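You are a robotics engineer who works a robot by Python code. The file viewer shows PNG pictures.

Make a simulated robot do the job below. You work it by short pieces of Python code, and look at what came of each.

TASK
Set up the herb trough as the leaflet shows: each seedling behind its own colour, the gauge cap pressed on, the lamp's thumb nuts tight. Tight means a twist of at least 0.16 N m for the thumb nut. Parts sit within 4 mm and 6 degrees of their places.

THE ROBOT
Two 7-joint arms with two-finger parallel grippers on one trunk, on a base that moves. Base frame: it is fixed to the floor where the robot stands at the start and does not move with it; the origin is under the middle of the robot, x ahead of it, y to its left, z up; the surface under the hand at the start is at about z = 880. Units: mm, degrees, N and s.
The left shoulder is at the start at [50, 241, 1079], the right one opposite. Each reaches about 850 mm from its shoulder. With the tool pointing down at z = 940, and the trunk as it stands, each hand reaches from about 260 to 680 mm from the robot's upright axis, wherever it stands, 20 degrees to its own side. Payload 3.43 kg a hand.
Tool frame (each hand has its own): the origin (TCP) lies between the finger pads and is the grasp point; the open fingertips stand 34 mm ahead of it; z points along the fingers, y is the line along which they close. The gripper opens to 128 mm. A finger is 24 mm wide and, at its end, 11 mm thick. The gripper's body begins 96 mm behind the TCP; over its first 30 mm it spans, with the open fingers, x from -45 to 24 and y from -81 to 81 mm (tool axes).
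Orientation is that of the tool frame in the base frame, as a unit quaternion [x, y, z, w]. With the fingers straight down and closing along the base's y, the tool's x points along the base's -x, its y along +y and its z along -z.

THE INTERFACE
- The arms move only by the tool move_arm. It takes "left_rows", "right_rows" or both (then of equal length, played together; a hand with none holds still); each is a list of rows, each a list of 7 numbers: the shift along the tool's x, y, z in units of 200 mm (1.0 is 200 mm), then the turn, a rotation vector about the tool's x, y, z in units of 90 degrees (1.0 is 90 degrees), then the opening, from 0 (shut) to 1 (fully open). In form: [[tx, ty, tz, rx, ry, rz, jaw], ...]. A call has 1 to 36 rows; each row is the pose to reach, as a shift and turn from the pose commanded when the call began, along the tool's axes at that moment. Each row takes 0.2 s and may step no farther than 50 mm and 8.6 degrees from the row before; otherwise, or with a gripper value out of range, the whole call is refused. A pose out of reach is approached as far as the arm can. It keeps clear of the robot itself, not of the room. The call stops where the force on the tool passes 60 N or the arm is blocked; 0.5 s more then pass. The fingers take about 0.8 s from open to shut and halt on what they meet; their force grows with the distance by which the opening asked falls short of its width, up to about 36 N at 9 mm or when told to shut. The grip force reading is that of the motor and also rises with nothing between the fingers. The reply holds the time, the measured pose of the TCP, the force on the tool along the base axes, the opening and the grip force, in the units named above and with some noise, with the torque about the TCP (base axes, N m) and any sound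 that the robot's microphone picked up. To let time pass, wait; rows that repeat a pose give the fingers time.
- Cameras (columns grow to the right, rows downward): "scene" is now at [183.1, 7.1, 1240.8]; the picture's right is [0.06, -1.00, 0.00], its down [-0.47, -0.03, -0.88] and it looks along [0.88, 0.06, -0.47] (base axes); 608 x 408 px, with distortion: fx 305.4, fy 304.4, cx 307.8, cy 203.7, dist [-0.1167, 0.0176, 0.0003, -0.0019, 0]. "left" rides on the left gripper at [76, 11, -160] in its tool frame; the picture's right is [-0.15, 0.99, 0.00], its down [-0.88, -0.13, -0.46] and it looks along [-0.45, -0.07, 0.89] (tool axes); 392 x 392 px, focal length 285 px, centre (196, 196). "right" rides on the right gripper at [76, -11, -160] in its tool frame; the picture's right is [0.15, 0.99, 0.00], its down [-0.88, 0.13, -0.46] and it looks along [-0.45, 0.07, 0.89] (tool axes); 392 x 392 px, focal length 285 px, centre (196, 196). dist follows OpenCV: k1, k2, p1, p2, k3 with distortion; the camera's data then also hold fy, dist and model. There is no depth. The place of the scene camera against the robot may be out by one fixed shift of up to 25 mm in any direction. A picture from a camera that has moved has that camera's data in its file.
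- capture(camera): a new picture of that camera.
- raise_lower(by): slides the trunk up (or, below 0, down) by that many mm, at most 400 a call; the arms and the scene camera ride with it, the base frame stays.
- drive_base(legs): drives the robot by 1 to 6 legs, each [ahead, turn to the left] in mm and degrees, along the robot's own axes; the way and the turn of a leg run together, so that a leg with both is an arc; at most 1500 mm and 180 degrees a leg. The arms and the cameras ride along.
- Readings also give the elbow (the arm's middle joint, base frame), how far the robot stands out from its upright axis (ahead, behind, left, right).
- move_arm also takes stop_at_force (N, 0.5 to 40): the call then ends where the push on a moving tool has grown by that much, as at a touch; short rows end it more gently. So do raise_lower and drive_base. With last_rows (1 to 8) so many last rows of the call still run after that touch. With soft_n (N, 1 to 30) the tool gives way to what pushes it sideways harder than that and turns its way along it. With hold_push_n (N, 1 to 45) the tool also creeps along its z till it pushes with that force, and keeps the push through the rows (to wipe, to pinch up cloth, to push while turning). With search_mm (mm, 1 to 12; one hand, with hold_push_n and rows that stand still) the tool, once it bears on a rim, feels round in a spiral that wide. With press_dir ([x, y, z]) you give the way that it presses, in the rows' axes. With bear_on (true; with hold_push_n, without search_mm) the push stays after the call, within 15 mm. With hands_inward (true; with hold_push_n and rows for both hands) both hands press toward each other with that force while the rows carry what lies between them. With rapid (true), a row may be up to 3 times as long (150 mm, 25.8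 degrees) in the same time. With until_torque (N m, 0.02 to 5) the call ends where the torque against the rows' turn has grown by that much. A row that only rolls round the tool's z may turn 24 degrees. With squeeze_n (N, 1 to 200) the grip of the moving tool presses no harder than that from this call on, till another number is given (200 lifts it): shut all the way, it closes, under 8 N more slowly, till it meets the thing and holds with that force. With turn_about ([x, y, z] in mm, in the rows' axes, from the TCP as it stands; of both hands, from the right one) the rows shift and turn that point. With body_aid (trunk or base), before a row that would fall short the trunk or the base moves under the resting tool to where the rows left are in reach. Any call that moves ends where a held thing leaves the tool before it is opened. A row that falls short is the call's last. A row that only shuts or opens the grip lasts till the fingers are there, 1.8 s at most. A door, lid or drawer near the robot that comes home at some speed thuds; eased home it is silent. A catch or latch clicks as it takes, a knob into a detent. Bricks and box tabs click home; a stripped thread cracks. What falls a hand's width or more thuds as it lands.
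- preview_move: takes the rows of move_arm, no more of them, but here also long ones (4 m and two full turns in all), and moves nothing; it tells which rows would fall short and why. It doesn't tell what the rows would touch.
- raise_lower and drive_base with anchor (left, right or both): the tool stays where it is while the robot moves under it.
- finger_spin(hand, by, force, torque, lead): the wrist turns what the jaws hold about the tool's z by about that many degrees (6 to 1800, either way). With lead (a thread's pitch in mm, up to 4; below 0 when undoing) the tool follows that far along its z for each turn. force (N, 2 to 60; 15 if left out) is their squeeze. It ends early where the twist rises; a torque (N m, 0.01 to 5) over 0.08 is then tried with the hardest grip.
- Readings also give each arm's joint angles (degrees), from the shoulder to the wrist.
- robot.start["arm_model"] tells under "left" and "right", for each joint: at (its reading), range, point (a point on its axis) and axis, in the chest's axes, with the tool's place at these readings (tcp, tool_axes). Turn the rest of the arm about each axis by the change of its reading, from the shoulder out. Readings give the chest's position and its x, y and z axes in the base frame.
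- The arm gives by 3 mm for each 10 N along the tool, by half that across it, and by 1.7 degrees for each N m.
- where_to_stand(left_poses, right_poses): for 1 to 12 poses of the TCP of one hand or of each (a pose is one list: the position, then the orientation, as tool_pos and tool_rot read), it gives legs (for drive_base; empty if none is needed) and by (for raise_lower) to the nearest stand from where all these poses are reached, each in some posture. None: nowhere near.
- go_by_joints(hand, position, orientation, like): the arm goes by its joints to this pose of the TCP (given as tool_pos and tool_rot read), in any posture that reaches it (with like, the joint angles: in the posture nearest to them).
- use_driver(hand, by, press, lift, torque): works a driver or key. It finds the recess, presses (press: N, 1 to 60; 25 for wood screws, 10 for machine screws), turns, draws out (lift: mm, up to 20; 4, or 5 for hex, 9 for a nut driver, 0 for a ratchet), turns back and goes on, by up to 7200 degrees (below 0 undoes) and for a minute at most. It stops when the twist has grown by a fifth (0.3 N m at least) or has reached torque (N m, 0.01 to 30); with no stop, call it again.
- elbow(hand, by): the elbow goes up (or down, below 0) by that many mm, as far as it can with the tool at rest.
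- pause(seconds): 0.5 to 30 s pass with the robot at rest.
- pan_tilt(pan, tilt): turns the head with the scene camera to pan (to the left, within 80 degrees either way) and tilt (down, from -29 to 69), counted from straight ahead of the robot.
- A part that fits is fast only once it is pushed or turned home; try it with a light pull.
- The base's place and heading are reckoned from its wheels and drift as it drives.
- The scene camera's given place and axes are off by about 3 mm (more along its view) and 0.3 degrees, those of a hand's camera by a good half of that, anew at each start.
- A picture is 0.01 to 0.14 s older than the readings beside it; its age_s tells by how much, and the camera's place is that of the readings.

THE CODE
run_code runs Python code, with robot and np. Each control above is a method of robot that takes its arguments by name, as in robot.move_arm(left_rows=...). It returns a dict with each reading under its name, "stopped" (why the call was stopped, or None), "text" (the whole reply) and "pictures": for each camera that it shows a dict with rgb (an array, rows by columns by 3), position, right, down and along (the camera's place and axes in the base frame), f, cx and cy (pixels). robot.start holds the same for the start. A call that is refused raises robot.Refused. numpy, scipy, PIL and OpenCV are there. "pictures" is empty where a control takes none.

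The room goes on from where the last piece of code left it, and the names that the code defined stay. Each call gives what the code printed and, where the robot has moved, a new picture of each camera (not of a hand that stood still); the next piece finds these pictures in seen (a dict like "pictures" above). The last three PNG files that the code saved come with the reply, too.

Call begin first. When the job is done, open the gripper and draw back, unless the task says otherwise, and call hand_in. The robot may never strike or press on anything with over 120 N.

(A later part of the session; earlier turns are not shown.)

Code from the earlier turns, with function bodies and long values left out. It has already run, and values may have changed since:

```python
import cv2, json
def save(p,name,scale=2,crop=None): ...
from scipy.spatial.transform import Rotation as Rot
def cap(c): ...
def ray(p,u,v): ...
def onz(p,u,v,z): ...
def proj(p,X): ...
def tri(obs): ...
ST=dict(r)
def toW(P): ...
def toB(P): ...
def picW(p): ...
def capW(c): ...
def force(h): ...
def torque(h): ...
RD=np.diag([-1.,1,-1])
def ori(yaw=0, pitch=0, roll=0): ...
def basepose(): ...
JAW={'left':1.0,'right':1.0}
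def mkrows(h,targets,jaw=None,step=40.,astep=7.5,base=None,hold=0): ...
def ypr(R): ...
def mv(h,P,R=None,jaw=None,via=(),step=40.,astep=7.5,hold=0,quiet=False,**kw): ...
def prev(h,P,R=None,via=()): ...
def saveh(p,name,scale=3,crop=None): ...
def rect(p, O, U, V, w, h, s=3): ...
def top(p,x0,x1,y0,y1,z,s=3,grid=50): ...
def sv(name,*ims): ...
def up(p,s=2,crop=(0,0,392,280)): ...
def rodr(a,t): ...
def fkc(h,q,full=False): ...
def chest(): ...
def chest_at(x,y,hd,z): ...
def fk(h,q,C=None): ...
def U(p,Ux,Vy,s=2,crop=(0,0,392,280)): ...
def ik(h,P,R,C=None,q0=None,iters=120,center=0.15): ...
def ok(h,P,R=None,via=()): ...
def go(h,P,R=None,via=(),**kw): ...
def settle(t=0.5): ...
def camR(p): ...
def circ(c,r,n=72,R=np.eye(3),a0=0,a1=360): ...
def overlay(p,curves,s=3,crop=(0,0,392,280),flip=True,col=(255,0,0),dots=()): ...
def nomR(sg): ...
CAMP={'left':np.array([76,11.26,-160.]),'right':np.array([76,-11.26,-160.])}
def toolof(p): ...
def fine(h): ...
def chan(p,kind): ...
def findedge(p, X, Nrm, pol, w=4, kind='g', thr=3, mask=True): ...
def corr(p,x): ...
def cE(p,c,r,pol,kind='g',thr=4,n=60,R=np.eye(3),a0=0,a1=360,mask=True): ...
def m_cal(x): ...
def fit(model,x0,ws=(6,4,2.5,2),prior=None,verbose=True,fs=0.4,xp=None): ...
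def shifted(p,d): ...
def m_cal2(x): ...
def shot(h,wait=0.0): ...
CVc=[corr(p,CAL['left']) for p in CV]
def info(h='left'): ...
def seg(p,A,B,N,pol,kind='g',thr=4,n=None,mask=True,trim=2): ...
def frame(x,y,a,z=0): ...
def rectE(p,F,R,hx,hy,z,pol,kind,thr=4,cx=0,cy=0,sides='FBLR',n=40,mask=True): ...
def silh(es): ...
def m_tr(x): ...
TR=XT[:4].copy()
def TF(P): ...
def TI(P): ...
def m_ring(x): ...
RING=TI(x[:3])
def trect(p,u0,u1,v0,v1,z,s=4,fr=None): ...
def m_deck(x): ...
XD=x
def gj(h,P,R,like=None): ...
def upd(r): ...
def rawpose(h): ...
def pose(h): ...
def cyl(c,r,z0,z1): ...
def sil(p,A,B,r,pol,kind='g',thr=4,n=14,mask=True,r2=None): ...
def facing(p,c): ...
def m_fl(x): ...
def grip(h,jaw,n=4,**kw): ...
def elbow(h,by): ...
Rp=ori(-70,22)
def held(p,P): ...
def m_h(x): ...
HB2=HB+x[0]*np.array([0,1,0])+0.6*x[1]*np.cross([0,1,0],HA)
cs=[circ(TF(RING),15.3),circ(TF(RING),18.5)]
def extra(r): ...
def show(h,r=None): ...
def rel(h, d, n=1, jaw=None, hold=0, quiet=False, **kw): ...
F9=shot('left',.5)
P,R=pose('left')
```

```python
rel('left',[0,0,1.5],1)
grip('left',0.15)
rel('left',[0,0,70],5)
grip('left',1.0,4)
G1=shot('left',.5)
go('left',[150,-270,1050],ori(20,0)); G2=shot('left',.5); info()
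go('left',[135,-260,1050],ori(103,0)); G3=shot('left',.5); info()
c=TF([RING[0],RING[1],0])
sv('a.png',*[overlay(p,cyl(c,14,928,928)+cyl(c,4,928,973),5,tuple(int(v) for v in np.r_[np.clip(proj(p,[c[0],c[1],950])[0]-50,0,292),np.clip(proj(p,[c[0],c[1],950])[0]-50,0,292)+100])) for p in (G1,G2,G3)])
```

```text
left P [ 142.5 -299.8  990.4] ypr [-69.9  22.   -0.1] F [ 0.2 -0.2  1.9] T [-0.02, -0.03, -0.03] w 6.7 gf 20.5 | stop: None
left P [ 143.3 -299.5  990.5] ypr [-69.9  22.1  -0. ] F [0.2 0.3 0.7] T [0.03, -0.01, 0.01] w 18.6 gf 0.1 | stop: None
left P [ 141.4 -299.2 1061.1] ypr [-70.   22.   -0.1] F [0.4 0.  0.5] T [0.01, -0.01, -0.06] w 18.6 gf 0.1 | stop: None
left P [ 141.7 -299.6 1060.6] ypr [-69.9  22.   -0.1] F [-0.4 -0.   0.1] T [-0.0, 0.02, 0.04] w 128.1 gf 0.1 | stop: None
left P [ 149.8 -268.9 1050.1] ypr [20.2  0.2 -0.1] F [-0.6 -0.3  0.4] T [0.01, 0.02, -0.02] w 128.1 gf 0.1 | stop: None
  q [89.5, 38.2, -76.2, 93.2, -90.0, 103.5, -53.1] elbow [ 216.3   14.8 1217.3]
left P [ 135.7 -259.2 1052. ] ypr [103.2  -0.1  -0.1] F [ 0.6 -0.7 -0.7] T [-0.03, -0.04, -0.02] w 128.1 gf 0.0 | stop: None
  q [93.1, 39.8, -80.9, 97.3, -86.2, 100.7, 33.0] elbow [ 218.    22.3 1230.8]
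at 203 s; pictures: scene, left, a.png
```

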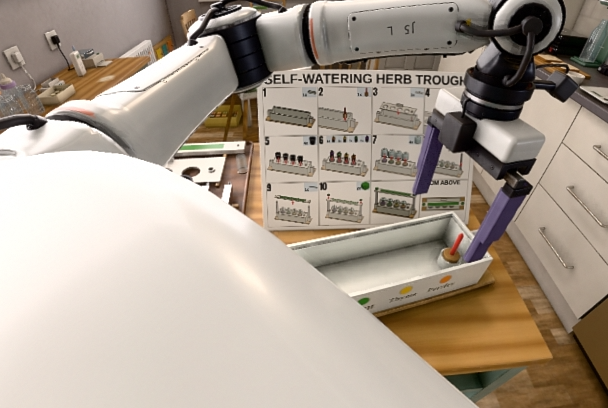

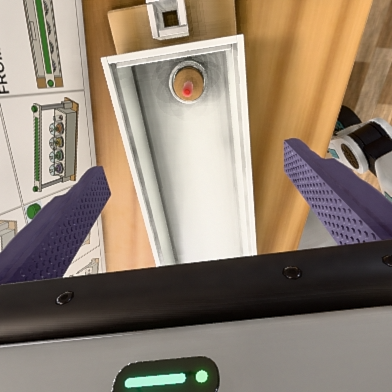

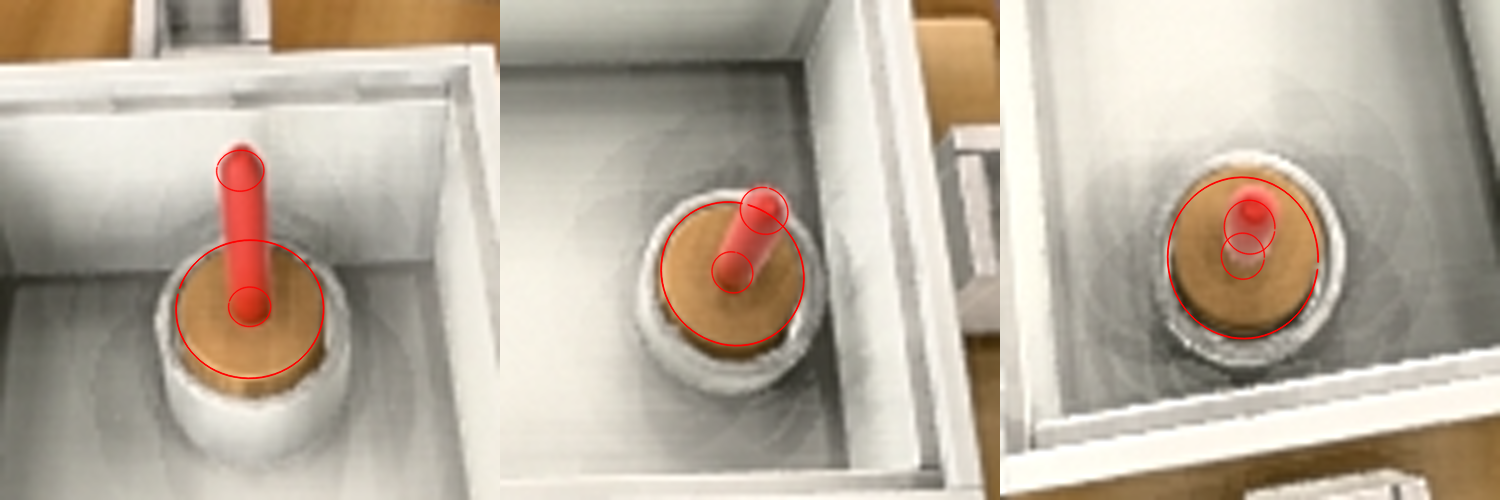

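```python
def level(h='left',off=0,tol=12):
    d=chest()[0][2]+off-toW(ST[h+'_elbow'])[2]
    if abs(d)>tol: upd(robot.elbow(hand=h,by=float(d)))
level(); go('left',[200,-60,1060],ori(100,0),quiet=True); info()
level(); go('left',[240,60,1060],ori(95,0),quiet=True); info()
go('left',[420,200,1030],ori(92,0),via=[([280,170,1060],ori(95,0))]); info(); D1=shot('left',.5)
go('left',[476,280,1010],ori(92,10)); info(); D2=shot('left',.5)
go('left',[440,290,1020],ori(30,15)); info(); D3=shot('left',.5)
sv('a.png',up(D1),up(D2)); sv('b.png',up(D3,3))
```

```text
q [86.6, 78.1, -69.5, 120.3, -81.8, 105.2, 15.3] elbow [ 208.5  225.5 1218.1]
  q [84.1, 101.8, -68.3, 120.8, -80.2, 103.1, -12.7] elbow [ 137.8  332.1 1226.4]
left P [ 421.2  200.  1031. ] ypr [91.9 -0.1 -0. ] F [-0.4 -0.2 -0.3] T [0.05, -0.02, 0.01] w 128.1 gf 0.2 | stop: None
  q [78.3, 98.4, -71.1, 73.2, -90.4, 97.5, -60.9] elbow [ 149.2  318.3 1228. ]
left P [ 477.   279.7 1009.4] ypr [92.   9.7  0.3] F [-0.   1.   0.7] T [-0.05, 0.0, -0.03] w 128.1 gf 0.0 | stop: None
  q [75.7, 88.1, -67.7, 46.9, -105.5, 97.9, -78.5] elbow [ 181.2  277.  1216.6]
left P [ 439.5  289.  1020. ] ypr [29.7 15.3  0.3] F [ 0.2 -0.3  0. ] T [0.01, -0.01, -0.01] w 128.1 gf 0.0 | stop: None
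  q [75.4, 110.1, -75.8, 80.8, -97.7, 82.1, -126.0] elbow [ 102.8  358.4 1239.9]
at 213 s; pictures: scene, left, a.png, b.png
```

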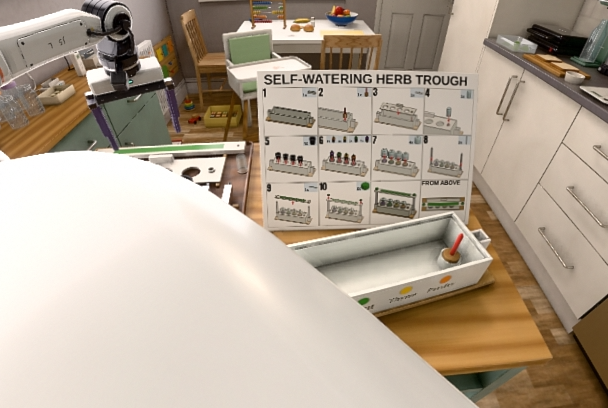

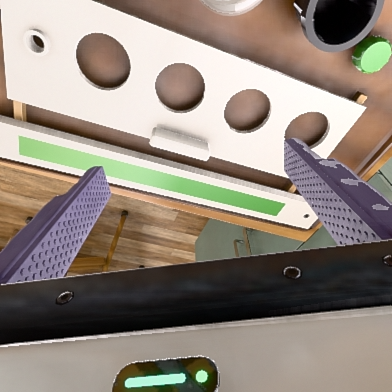

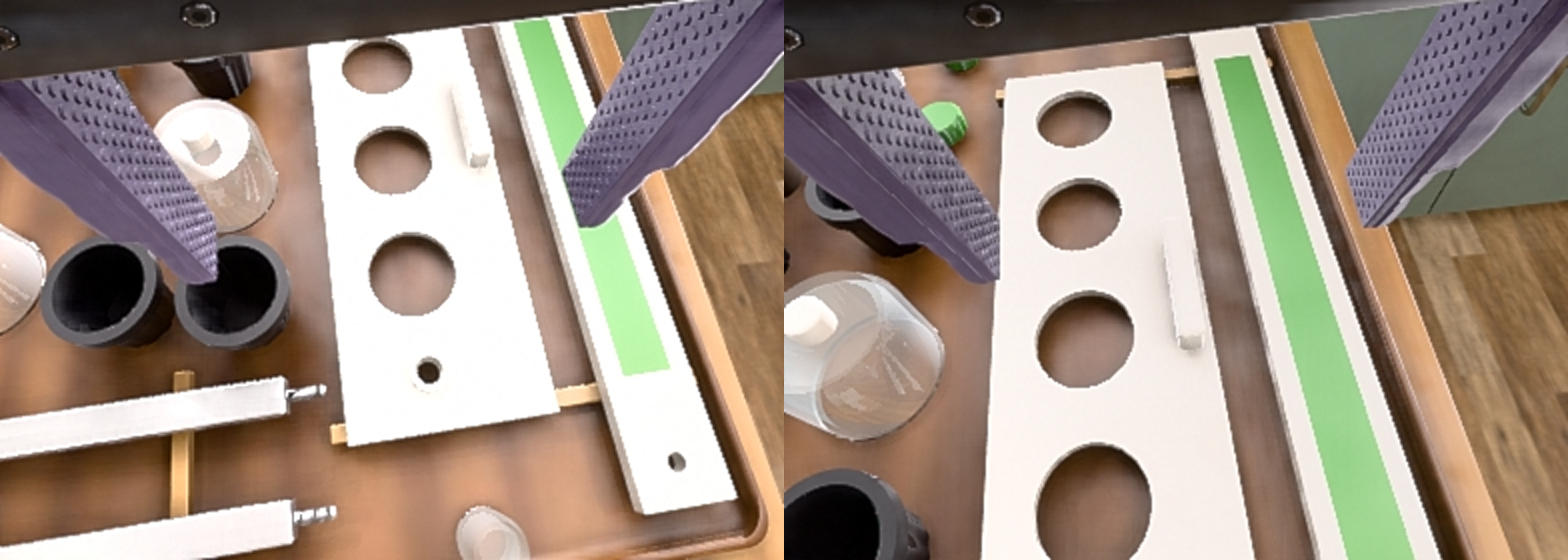

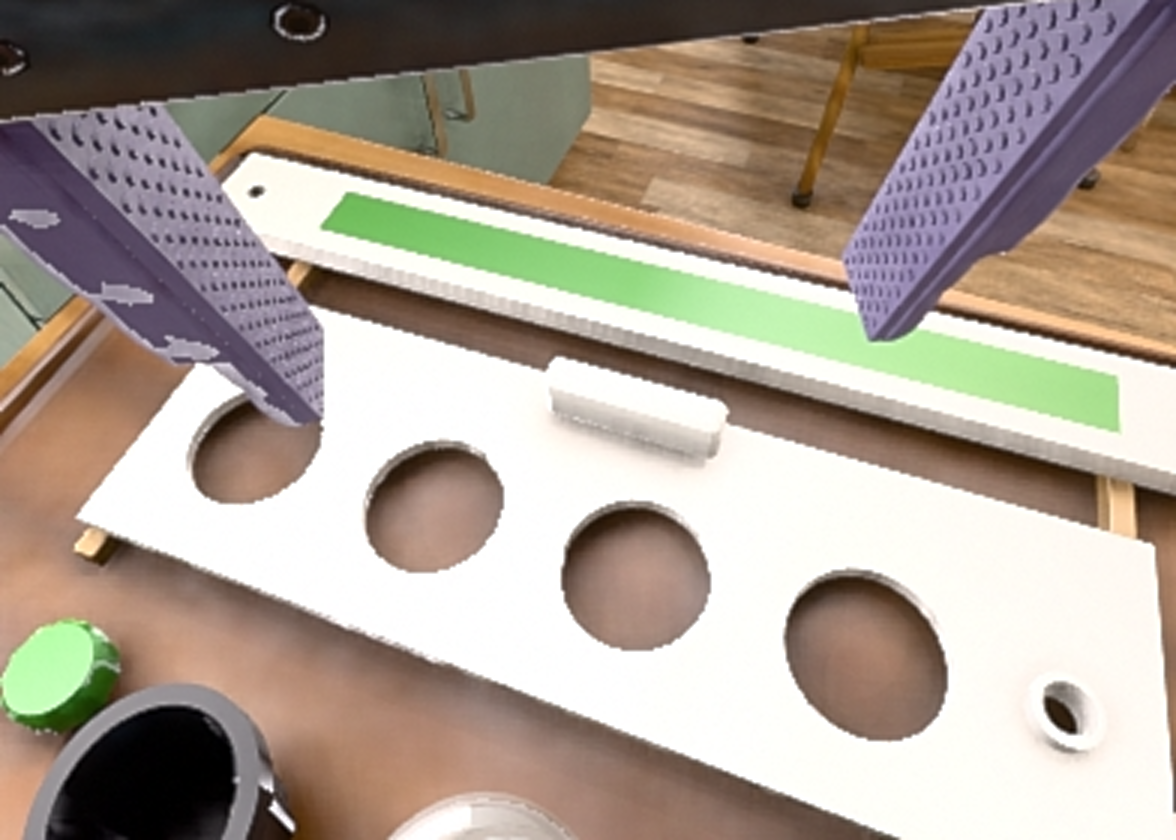

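```python
DV=[D1,D2,D3,CVc[9],CVc[11],CVc[6]]
for p in DV: chan(p,'b')
x=fit(m_deck,np.r_[XD[:10],np.zeros(3*len(DV))],ws=(4,3,2),prior=[20]*10+[0.6]*3*len(DV)); print(x[:10].round(2).tolist(),x[10:].reshape(-1,3).T); XD2=x
DVs=[shifted(p,x[10+3*k:13+3*k]) for k,p in enumerate(DV)]
fr=frame(*x[:3])
def DI(P): return (np.array(P)-[XD2[0],XD2[1],0])@fr[1]
X,e=tri([U(DVs[0],479,156),U(DVs[1],1188,336),U(DVs[2],722,407,3)]);print('handle top right end',DI(X),e)
X,e=tri([U(DVs[0],479,167),U(DVs[1],1190,349),U(DVs[2],714,452,3)]);print('handle foot right end',DI(X),e)
X,e=tri([U(DVs[0],429,371),U(DVs[2],1066,712,3)]);print('nipple',DI(X),e)
sv('a.png',*[trect(p,15,70,-45,45,921,6,fr) for p in DVs[:3]])
sv('b.png',*[trect(p,-35,20,-165,-110,910,7,fr) for p in (DVs[0],DVs[2],DVs[3],DVs[5])])
```

```text
n 898 med 0.15 inl 0.99
[437.19, 293.84, 1.84, 901.51, 50.17, 160.07, -7.95, 119.58, 67.93, 22.59] [[-0.1  0.2  0.2 -0.1 -0.3  0.1]
 [-0.1 -0.   0.6 -0.3  0.4 -0.5]
 [-0.1 -0.2  0.8 -0.7 -0.1  0.3]]
handle top right end [ 38.1 -31.3 924.7] [2.8, 0.5, 3.4]
handle foot right end [ 39.5 -28.7 900.3] [1.0, 0.5, 0.5]
nipple [  -7.9 -134.2  905.2] [0.0, 0.0]
at 213 s; pictures: a.png, b.png
```

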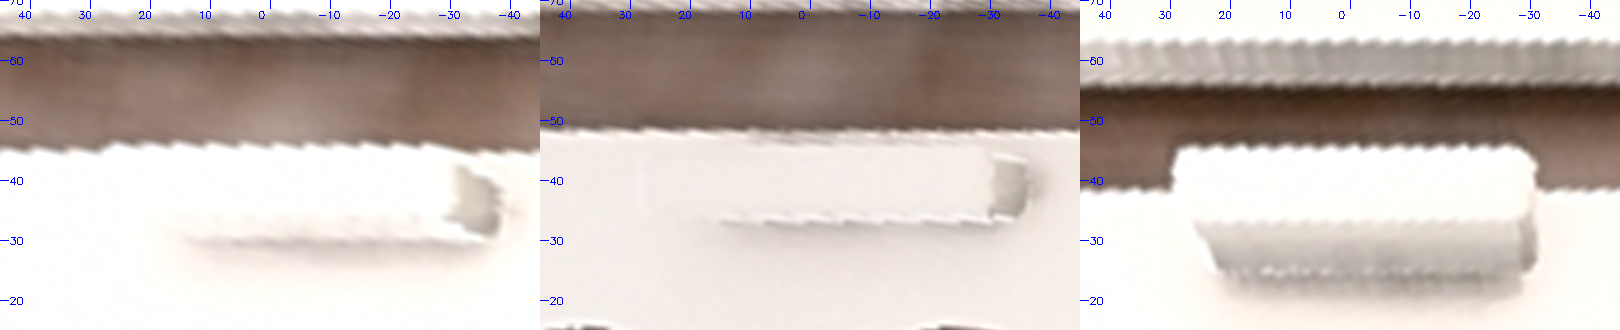

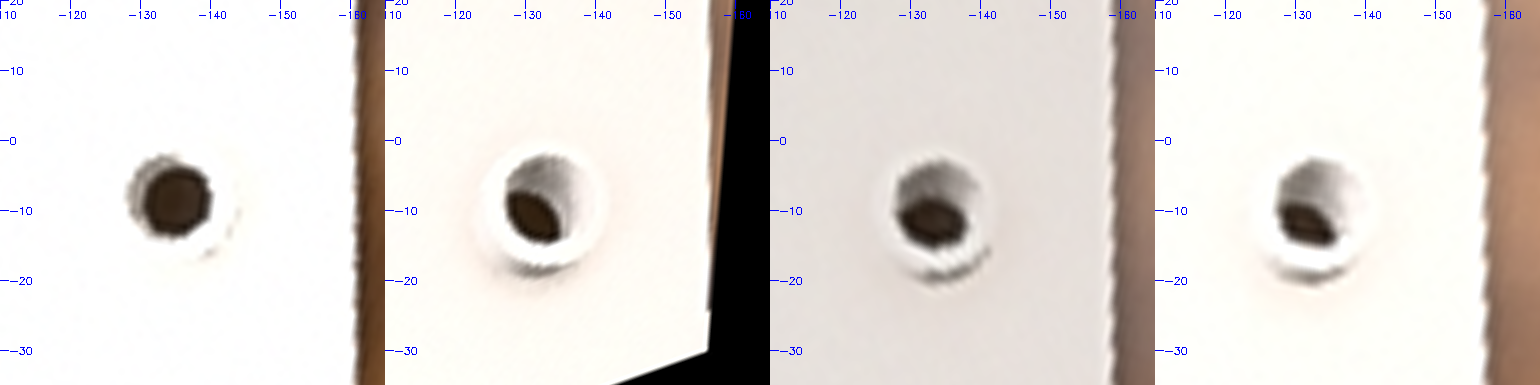

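```python
Rd=ori(90+XD2[2],0); Hh=fr[0]([39.5,-1,905.5+34])
go('left',Hh+[0,0,50],Rd,jaw=0.23); info()
mv('left',Hh+[0,0,20],Rd,step=15)
D4=shot('left',.5)
def deckcurves(F,z):
    return [F([[-50,-160,z],[50,-160,z],[50,160,z],[-50,160,z],[-50,-160,z]])]+[circ(F([-8,119.7-68*i,z]),22.5) for i in range(4)]+[circ(F([-8,-134,z+8]),6)]
cs=deckcurves(fr[0],901.5)+[fr[0]([[33,-30,921],[46,-30,921],[46,30,921],[33,30,921],[33,-30,921]])]
sv('a.png',overlay(D4,cs,3))
```

```text
left P [477.1 294.7 989.4] ypr [91.4 -0.4  0.4] F [-0.5  0.4 -0.1] T [0.02, 0.0, 0.0] w 71.9 gf 0.1 | stop: None
  q [73.6, 89.2, -69.2, 37.8, -93.3, 92.8, -88.0] elbow [ 177.2  278.3 1214.4]
left P [476.2 294.2 960.4] ypr [91.8  0.  -0. ] F [ 0.6 -0.2 -0.1] T [0.03, -0.02, -0.02] w 47.9 gf 0.1 | stop: None
at 218 s; pictures: scene, left, a.png
```

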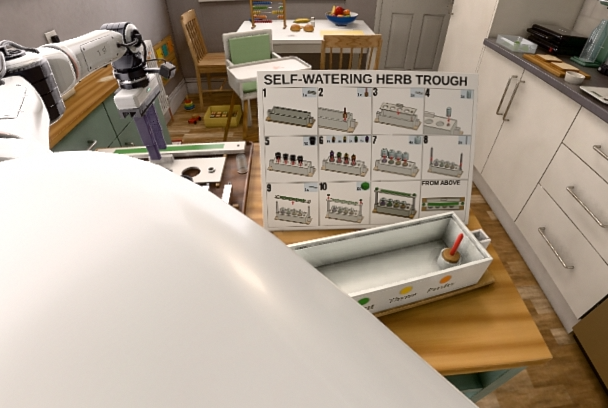

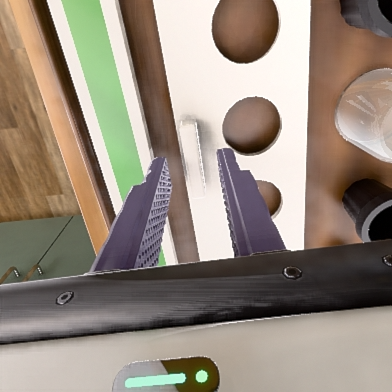

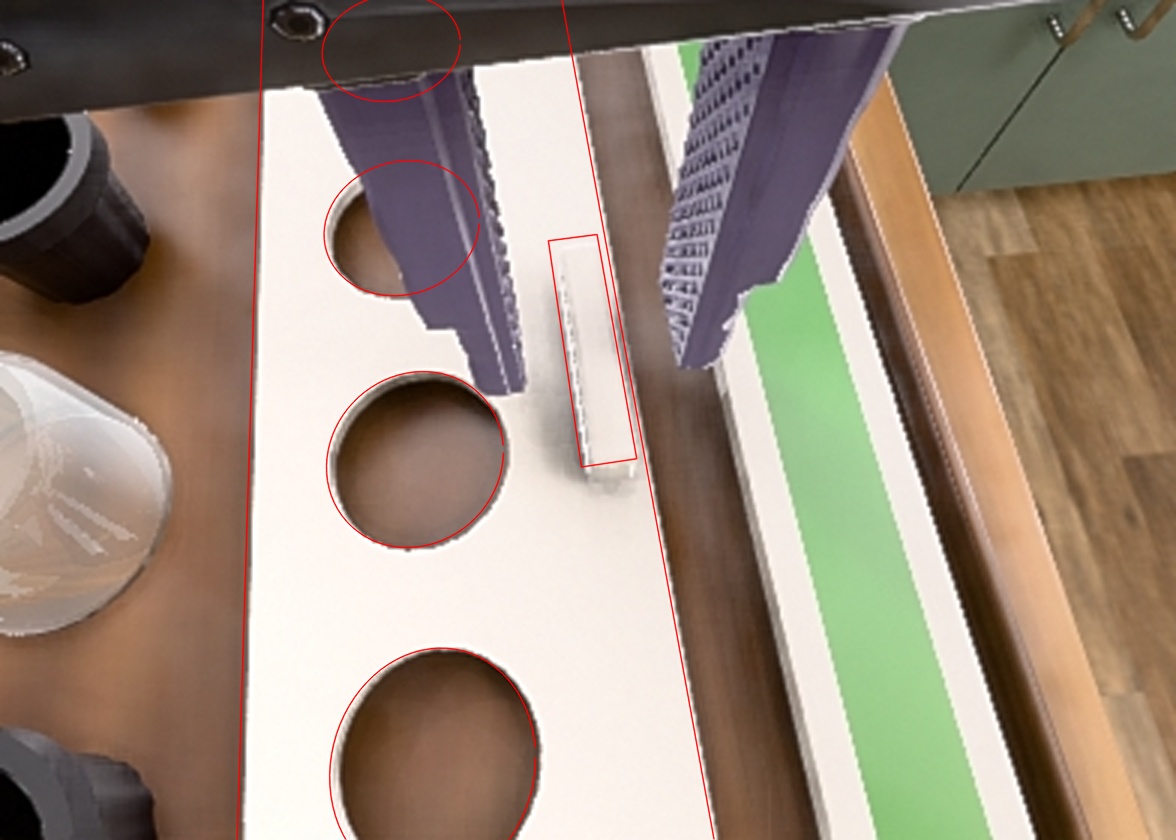

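```python
grip('left',0.23,3,squeeze_n=200)
mv('left',Hh+[0.7,0,0],Rd,step=7,stop_at_force=5)
grip('left',0.0,4)
D5=shot('left',.5)
rel('left',[0,0,25],5)
D6=shot('left',.5); print(force('left'),torque('left').round(3).tolist())
def deckE(p,Pd,Rd_,mask):
    # deck top face with origin Pd and axes Rd_
    F=lambda P: np.array(P,float)@Rd_.T+Pd
    o=silh(rectE(p,F,Rd_,50.15,160.05,0,-1,'b',8,n=60,mask=mask))
    for i in range(4):
        c=F([-8,119.7-68*i,0]); d=Rd_.T@(p['position']-c); a=np.degrees(np.arctan2(d[1],d[0]))
        o.append(cE(p,c,22.59,1,'b',8,24,R=Rd_,a0=a-80,a1=a+80,mask=mask))
    return o
def fmask(p,extra_px=4):
    # hide the gripper's body and fingers at the present opening
    h=p['cam']; P,R=p['tool']; w=p['w']/2; m=np.zeros((392,392),np.uint8)
    for s in(1,-1):
        for z0,z1,t in((34,10,11.5),(12,-100,19)):
            pts=np.array([[x,s*(w+y),z] for x in(-13,13) for y in(-0.5,t) for z in(z0,z1)])
            cv2.fillConvexPoly(m,cv2.convexHull(proj(p,P+pts@R.T).round().astype(np.int32)),1)
    cv2.fillPoly(m,[np.array([[0,282],[392,236],[392,392],[0,392]] if h=='left' else [[0,238],[392,284],[392,392],[0,392]],np.int32)],1)
    return (cv2.dilate(m,np.ones((2*extra_px+1,)*2,np.uint8))==0).astype(np.uint8)
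def fitdeck(p,P0,R0,prior=(5,5,5,3,3,3)):
    M=fmask(p)
    mod=lambda x: deckE(p,P0+x[:3],Rot.from_rotvec(np.radians(x[3:])).as_matrix()@R0,M)
    x=fit(mod,np.zeros(6),ws=(5,3,2),prior=prior); return P0+x[:3],Rot.from_rotvec(np.radians(x[3:])).as_matrix()@R0
def eul(R): return Rot.from_matrix(R).as_euler('ZYX',degrees=True).round(2).tolist()
Pd5,Rd5=fitdeck(D5,np.r_[XD2[:2],XD2[3]],fr[1]); print(Pd5,eul(Rd5))
Pd6,Rd6=fitdeck(D6,Pd5+D6['tool'][0]-D5['tool'][0],Rd5); print(Pd6,eul(Rd6))
for p,Pd,Rq in((D5,Pd5,Rd5),(D6,Pd6,Rd6)): print('in tool',p['tool'][1].T@(Pd-p['tool'][0]),eul(RD@p['tool'][1].T@Rq))
sv('a.png',overlay(D6,deckcurves(lambda P: np.array(P,float)@Rd6.T+Pd6,0),3))
```

```text
left P [477.6 294.  959.6] ypr [91.8 -0.  -0.2] F [ 0.   0.  -0.8] T [-0.02, -0.0, 0.0] w 34.6 gf 0.0 | stop: None
left P [476.3 294.7 939.7] ypr [91.8  0.1 -0.1] F [-0.2  0.8  0.4] T [-0.01, -0.0, 0.01] w 30.0 gf 0.0 | stop: None
left P [476.4 294.6 939.7] ypr [91.8  0.  -0.1] F [-0.5 -0.3 -0.4] T [-0.05, -0.02, -0.02] w 11.4 gf 35.5 | stop: None
left P [476.4 294.5 965. ] ypr [91.8 -0.1 -0.2] F [ 0.2 -0.2 -2. ] T [0.0, -0.04, 0.03] w 11.4 gf 36.1 | stop: None
[ 0.4  0.3 -1.9] [-0.019, -0.012, -0.04]
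n 110 med 0.14 inl 1.0
[436.7 293.8 900.2] [1.8, 0.65, 0.22]
n 110 med 0.14 inl 1.0
[436.6 293.3 925.6] [1.72, 0.47, 0.18]
in tool [-0.4 39.7 39.4] [-90.0, 0.76, 0.17]
in tool [-0.4 39.8 39.2] [-90.0, 0.58, 0.14]
at 224 s; pictures: scene, left, a.png
```

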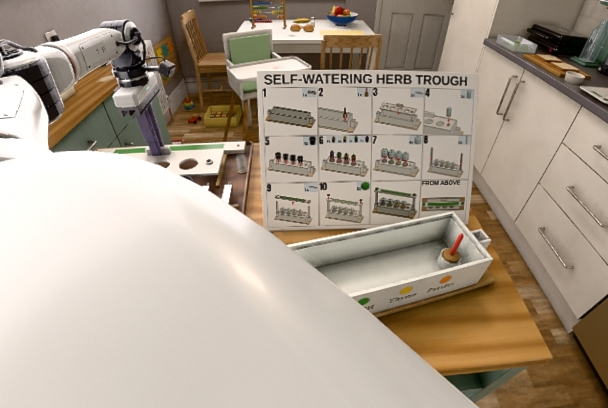

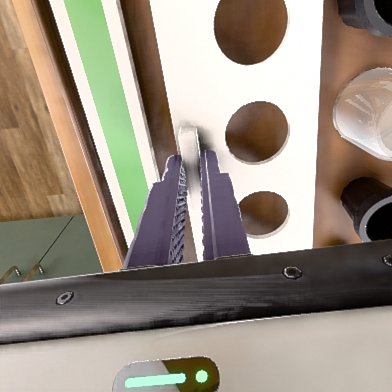

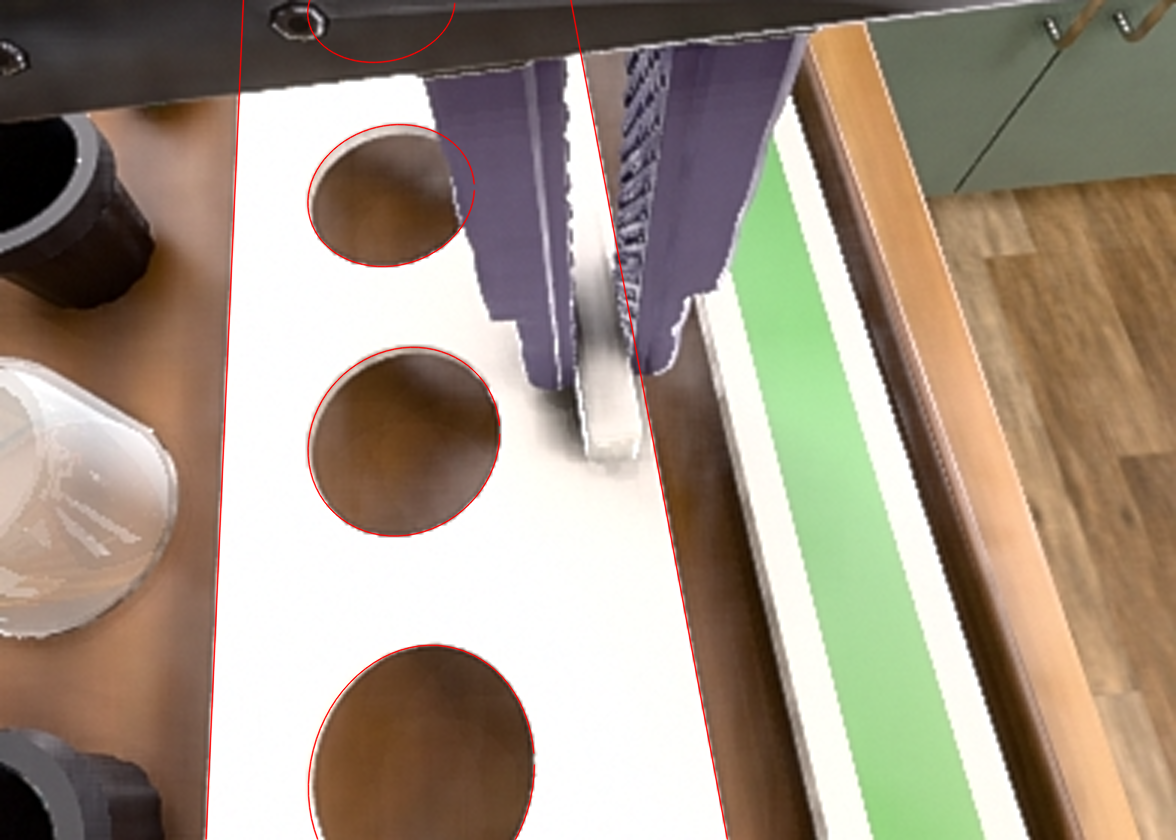

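```python
HDp=np.array([-0.4,39.75,39.3]); HDR=RD@Rot.from_euler('z',-90,degrees=True).as_matrix()
go('left',[470,294,1050],Rd,step=20); 
Pr=TF([-115,-175,1075]); Rr=ori(TR[2],10)
go('right',Pr,Rr,via=[([-150,-450,1120],ori(-25,5))]); info('right')
Q1=shot('right',.5)
def trcurves(TRx=None):
    t=TR if TRx is None else TRx; F,_=frame(*t[:3]); z=t[3]
    return [F([[-a,-b,z],[a,-b,z],[a,b,z],[-a,b,z],[-a,-b,z]]) for a,b in((55.6,165.28),)]
sv('a.png',overlay(Q1,trcurves()+[circ(TF(RING),18.5)],3))
```

```text
left P [ 470.2  294.1 1049.5] ypr [91.9  0.  -0.1] F [-0.2 -0.1 -1. ] T [0.03, -0.05, 0.0] w 11.4 gf 35.5 | stop: None
Traceback (most recent call last):
  File "code49", line 5, in <module>
    go('right',Pr,Rr,via=[([-150,-450,1120],ori(-25,5))]); info('right')
    ~~^^^^^^^^^^^^^^^^^^^^^^^^^^^^^^^^^^^^^^^^^^^^^^^^^^^
  File "code20", line 12, in go
    if not g: raise RuntimeError('not in reach: '+t)
              ^^^^^^^^^^^^^^^^^^^^^^^^^^^^^^^^^^^^^^
RuntimeError: not in reach: right hand would fall short: row 9 (row 9: joint 7 at its end (1 is at the shoulder); short by 22.0 mm and 4.0 degrees; another posture of the arm reaches the last pose; with body_aid the robot looks for a place from which the rows are in reach)
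at 226 s; pictures: scene, left
```

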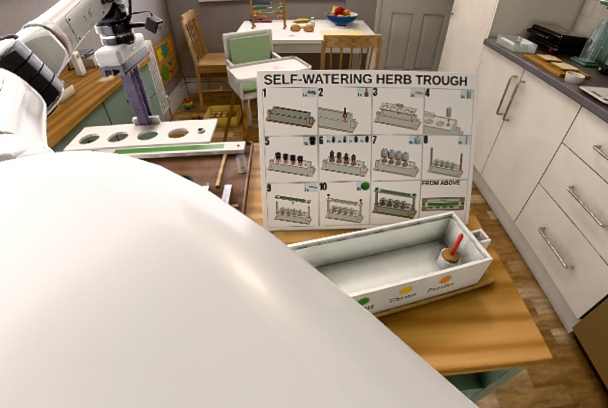

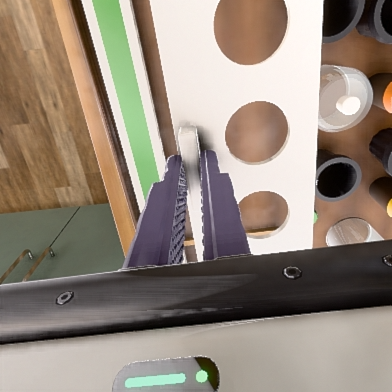

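```python
def atcam(h,C,R): return np.array(C,float)-R@CAMP[h]
Rr=ori(-2,10); Pr=atcam('right',TF([-205,-172,1220]),Rr); print(Pr)
go('right',Pr,Rr,via=[([-150,-450,1120],ori(-30,5))]); info('right')
Q1=shot('right',.5)
def trcurves(TRx=None):
    t=TR if TRx is None else TRx; F,_=frame(*t[:3]); z=t[3]
    return [F([[-a,-b,z],[a,-b,z],[a,b,z],[-a,b,z],[-a,-b,z]]) for a,b in((55.6,165.28),)]
sv('a.png',overlay(Q1,trcurves()+[circ(TF(RING),18.5)],3))
```

```text
[  63.3 -380.5 1075.6]
right P [  66.7 -382.1 1077.2] ypr [-1.8  9.7  0.2] F [ 0.3 -0.3  1. ] T [-0.01, 0.01, -0.02] w 128.0 gf 0.1 | stop: None
  q [108.5, 2.2, -100.7, 66.7, -71.0, 79.0, -167.6] elbow [-272.6 -415.9 1307.5]
at 228 s; pictures: scene, right, a.png
```

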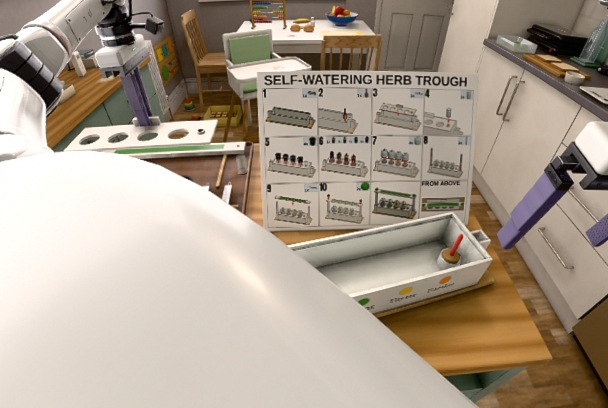

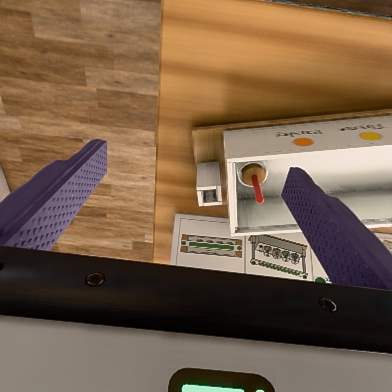

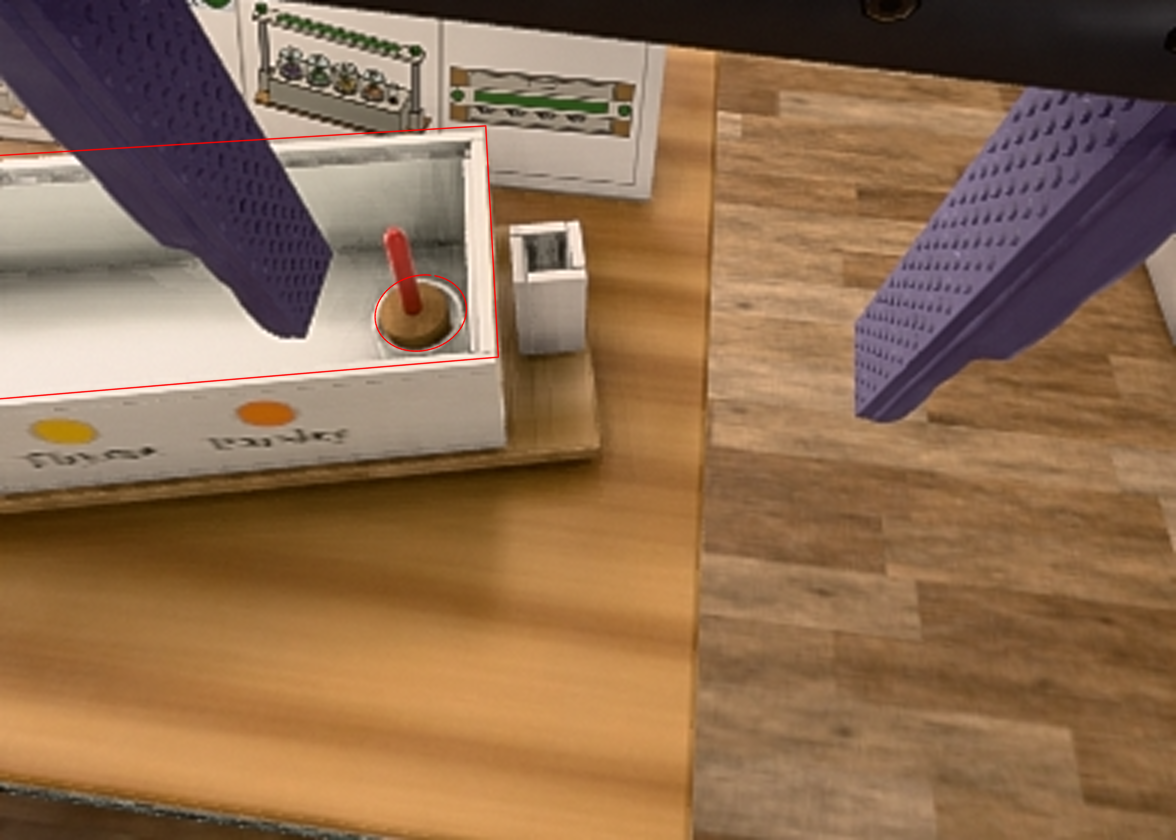

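```python
def decktool(u,v,z,dyaw=0):
    Rk=frame(0,0,TR[2]+dyaw)[1]; Rt=Rk@HDR.T; return TF([u,v,z])-Rt@HDp,Rt
go('left',[235,230,1052],ori(95,0),step=30); info(); level()
go('left',[205,130,1052],ori(98,0),step=30); info(); level()
go('left',[190,20,1052],ori(100,0),step=30); info(); level()
P,R=decktool(0,0,1000); print(P,ypr(R))
go('left',P+[0,0,10],R,step=30); info()
mv('left',*decktool(0,0,990),step=7,stop_at_force=4)
D7=shot('left',.5); Q2=shot('right')
sv('a.png',overlay(D7,trcurves(),2),overlay(Q2,trcurves(),4,(180,130,340,270)))
```

```text
left P [ 234.8  229.3 1051.2] ypr [95.2  0.3  0.3] F [ 0.   0.8 -1.6] T [0.0, 0.0, -0.02] w 11.4 gf 36.1 | stop: None
  q [81.5, 131.4, -72.7, 118.7, -79.8, 97.0, -44.0] elbow [  -5.1  407.4 1248.7]
left P [ 206.3  129.5 1052.4] ypr [97.9  0.1  0.1] F [ 0.4  0.8 -0.8] T [-0.0, -0.06, -0.02] w 11.4 gf 35.6 | stop: None
  q [81.4, 119.1, -67.2, 129.0, -77.0, 99.2, -18.3] elbow [  59.   385.7 1236. ]
left P [ 189.4   19.6 1053.9] ypr [99.9 -0.1 -0.3] F [ 0.1  0.3 -2.4] T [-0.01, -0.06, -0.01] w 11.4 gf 35.8 | stop: None
  q [84.6, 95.8, -67.0, 129.8, -78.4, 103.2, 7.4] elbow [ 157.9  308.9 1216.8]
[ 161.6 -167.1 1039.3] [102.7  -0.    0. ]
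left P [ 161.1 -168.1 1047.3] ypr [102.8  -0.1  -0.1] F [ 0.7 -0.6 -1.7] T [-0.06, -0.03, 0.0] w 11.4 gf 35.7 | stop: None
  q [86.8, 56.2, -71.1, 111.6, -85.7, 105.9, 30.5] elbow [ 231.3  113.  1200. ]
left P [ 162.5 -168.  1029.6] ypr [102.8   0.1   0.4] F [-0.5 -0.3 -2.2] T [-0.01, -0.06, -0.01] w 11.4 gf 36.2 | stop: None
at 238 s; pictures: scene, left, a.png
```

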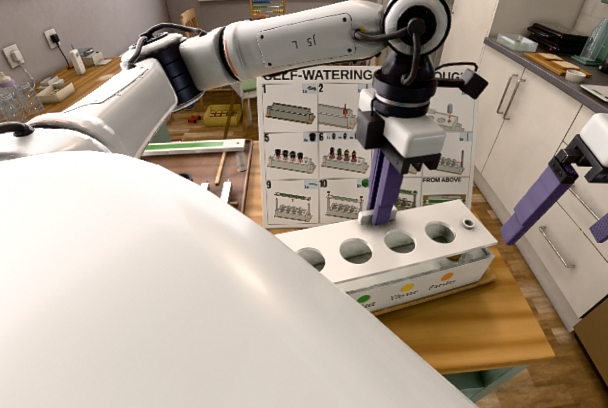

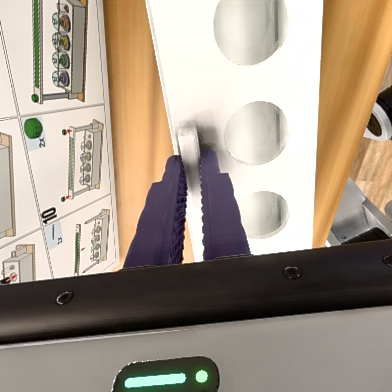

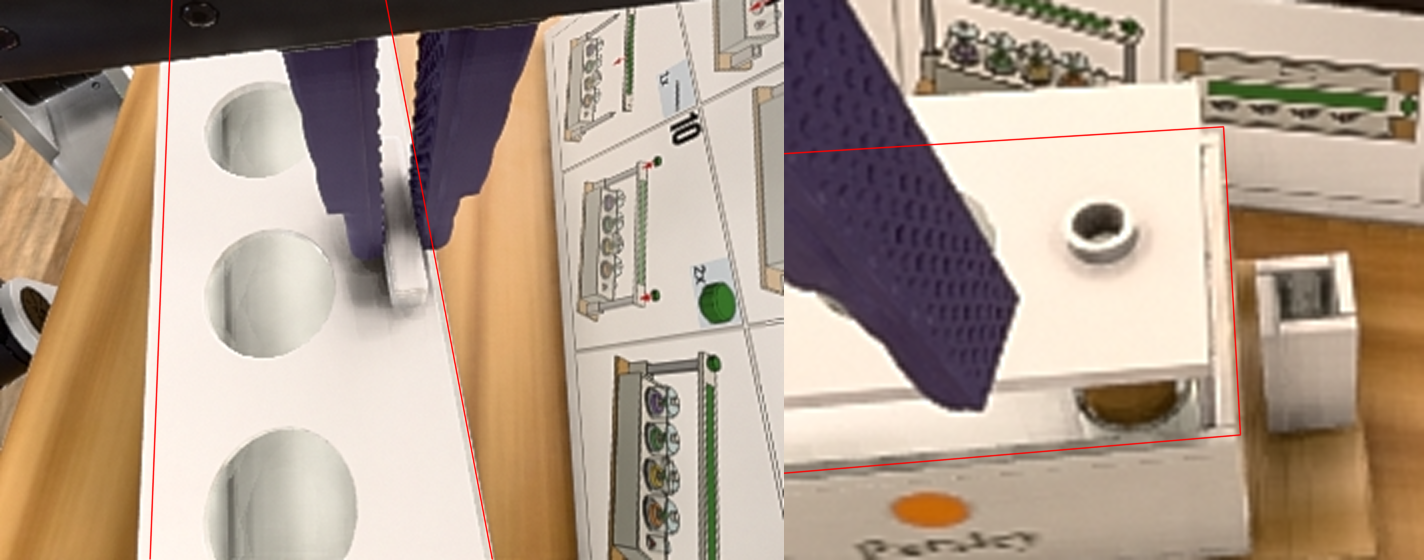

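```python
def deck_now(p): return p['tool'][0]+p['tool'][1]@HDp, p['tool'][1]@HDR
def rel_left(p):
    M=fmask(p); 
    def mod(x):
        F,R=frame(*(TR[:3]+[0,0,0])); F2,R2=frame(*TF([x[0],0,0])[:2],TR[2]+x[1])
        return rectE(p,F2,R2,55.6,165.28,TR[3],-1,'b',6,sides='B',n=120,mask=M)
    x=fit(mod,[0,0],ws=(3,2)); Pd,Rq=deck_now(p)
    print('left: trough du,dyaw',x.round(2).tolist(),'deck',TI(Pd).round(2).tolist(),'yaw',round(eul(Rq)[0]-TR[2],2),eul(Rq)[1:])
    return x
rel_left(D7)
Pd,Rq=deck_now(D7)
sv('a.png',trect(Q2,-70,70,-200,-110,TR[3],6),trect(Q2,-70,70,-200,-110,Pd[2],6),trect(Q1,-70,70,-200,-110,TR[3],6))
```

```text
n 41 med 0.1 inl 1.0
left: trough du,dyaw [0.58, 0.0] deck [0.34, -1.18, 990.84] yaw 0.11 [0.41, 0.1]
at 238 s; pictures: a.png
```

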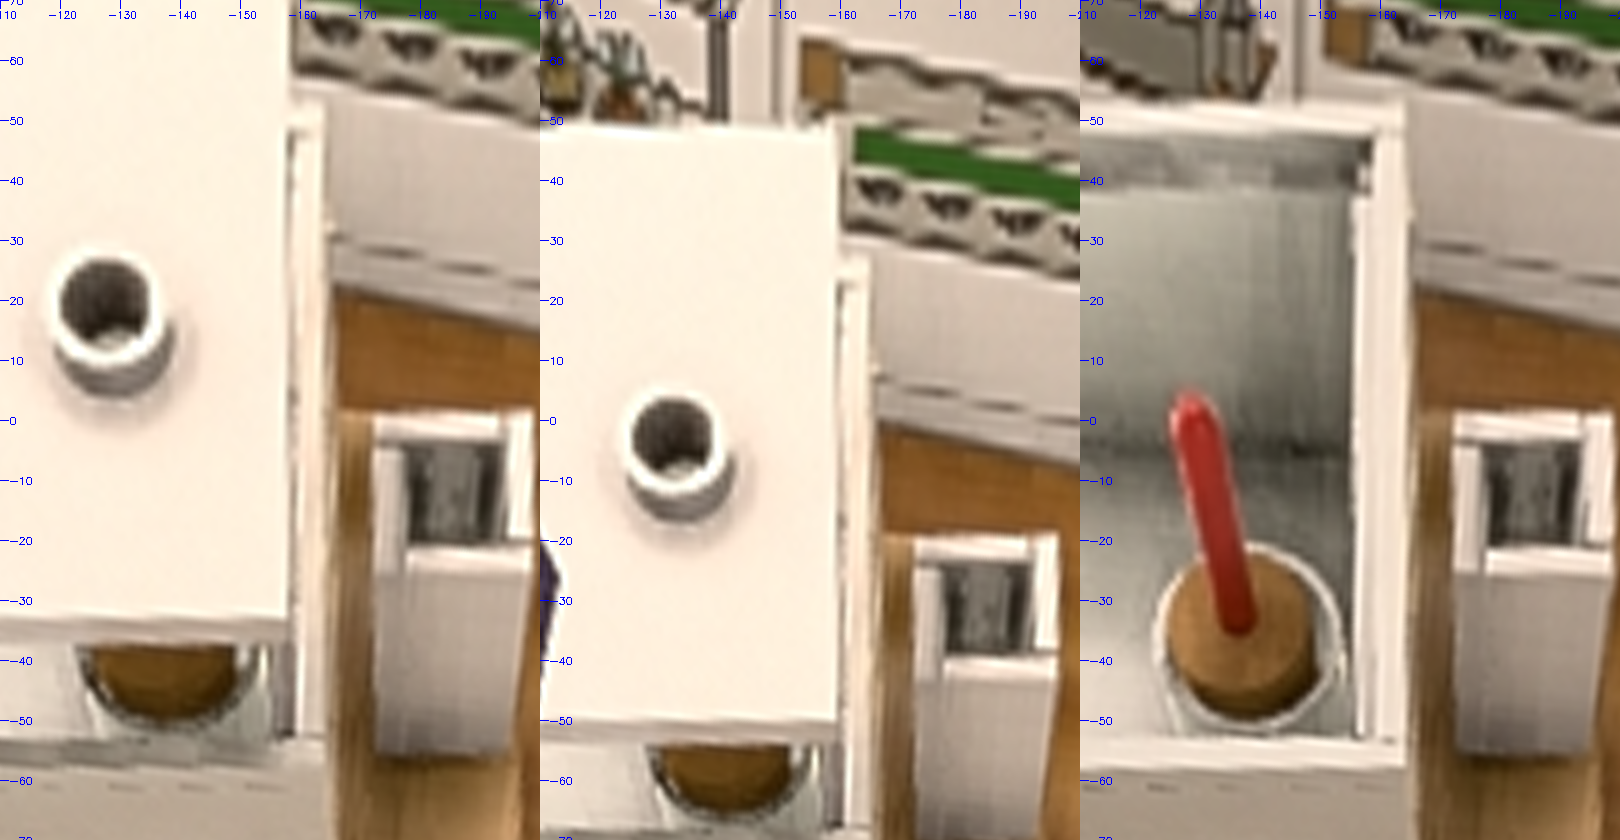

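```python
mv('left',*decktool(0.5,0.1,988),hold=2)
mv('left',*decktool(0.5,0.1,972.5),step=2,stop_at_force=3)
D8=shot('left',.5); Q3=shot('right'); rel_left(D8); Pd,Rq=deck_now(D8)
sv('a.png',trect(Q3,-70,70,-200,-110,TR[3],6),trect(Q3,-70,70,-200,-110,Pd[2],6),up(D8,3,(120,0,340,280)))
```

```text
left P [ 162.3 -165.6 1027.5] ypr [102.7   0.   -0.2] F [-0.6  0.6 -2.2] T [0.02, -0.07, -0.03] w 11.4 gf 36.2 | stop: None
left P [ 162.1 -166.7 1012.6] ypr [102.8  -0.1  -0.1] F [ 0.2 -0.1 -1.8] T [0.03, -0.05, -0.01] w 11.4 gf 36.1 | stop: None
n 34 med 0.08 inl 1.0
left: trough du,dyaw [0.96, -0.06] deck [0.54, 0.17, 973.32] yaw 0.09 [-0.13, -0.09]
at 242 s; pictures: scene, left, a.png
```

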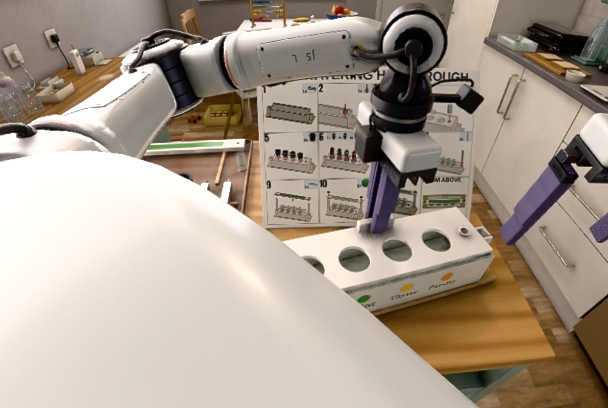

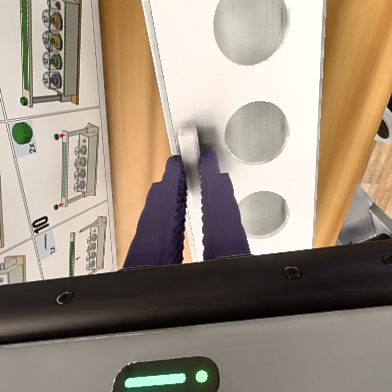

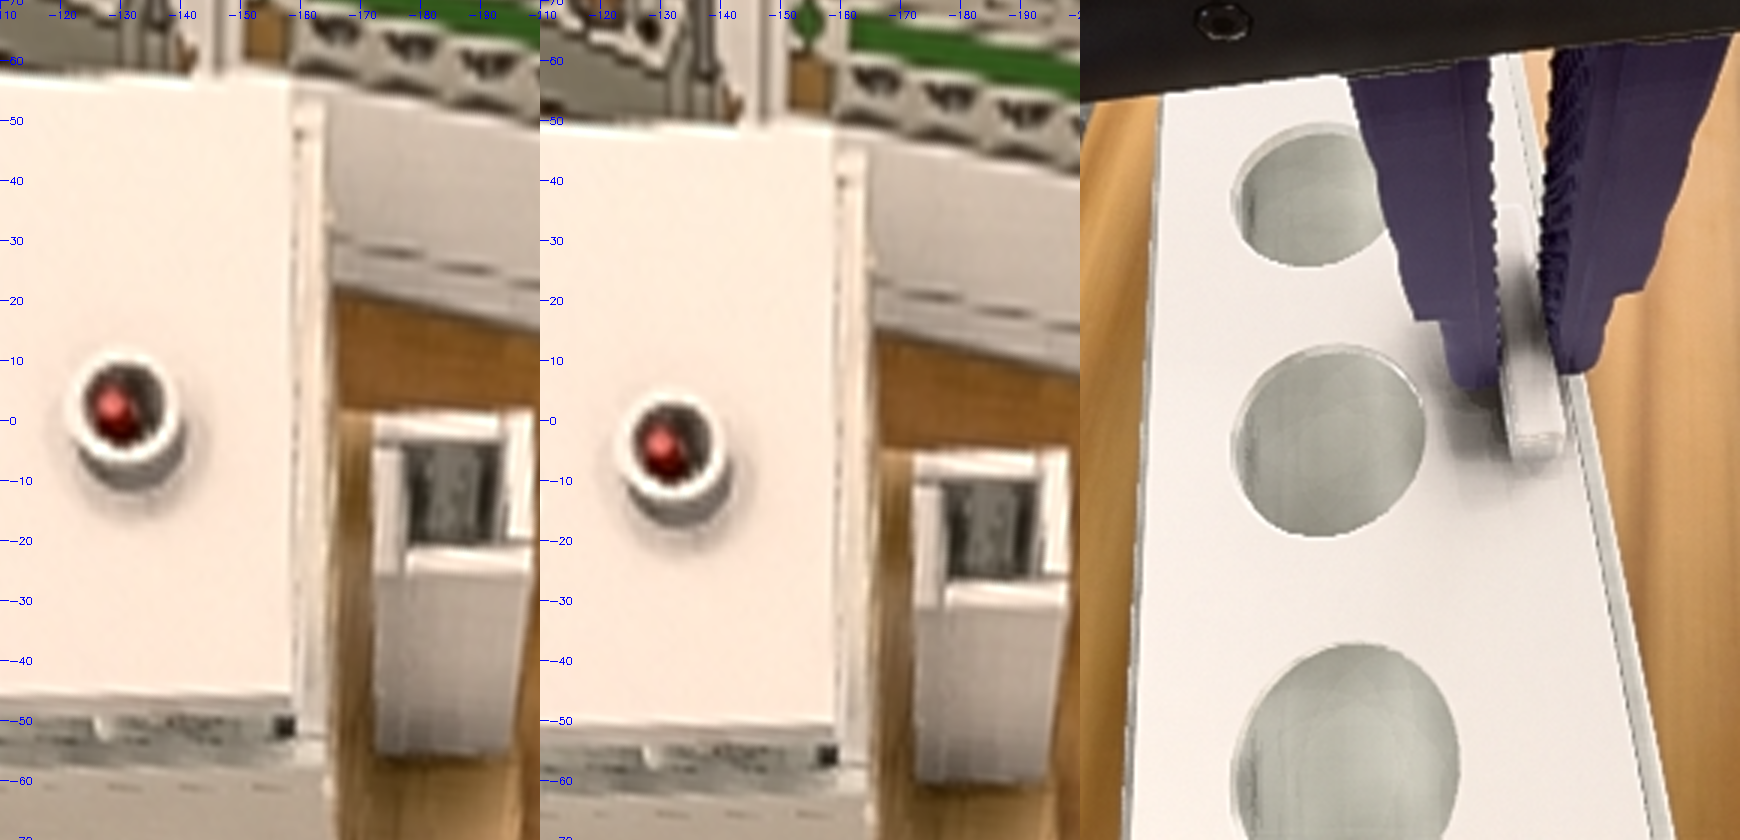

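```python
Rk=frame(*TR[:3])[1]
rel('left',Rk@[0.4,0,0]+[0,0,-14],14,stop_at_force=5)
D9=shot('left',.5); Q4=shot('right'); rel_left(D9); Pd,Rq=deck_now(D9); print(force('left'),torque('left').round(3).tolist())
sv('a.png',trect(Q4,-70,70,-200,-110,TR[3],6),up(D9,3,(120,0,340,280)))
```

```text
left P [ 162.7 -167.6 1003.1] ypr [102.7  -0.    0. ] F [ 0.2 -0.1  1.1] T [0.0, -0.11, 0.05] w 11.4 gf 36.2 | stop: stopped in row 14 (left hand): the force on the tool changed by as much as was asked
n 32 med 0.08 inl 1.0
left: trough du,dyaw [1.21, -0.15] deck [0.91, -0.83, 963.81] yaw 0.05 [0.04, -0.01]
[-0.5 -0.3 -0.4] [0.017, 0.022, 0.04]
at 246 s; pictures: scene, left, a.png
```

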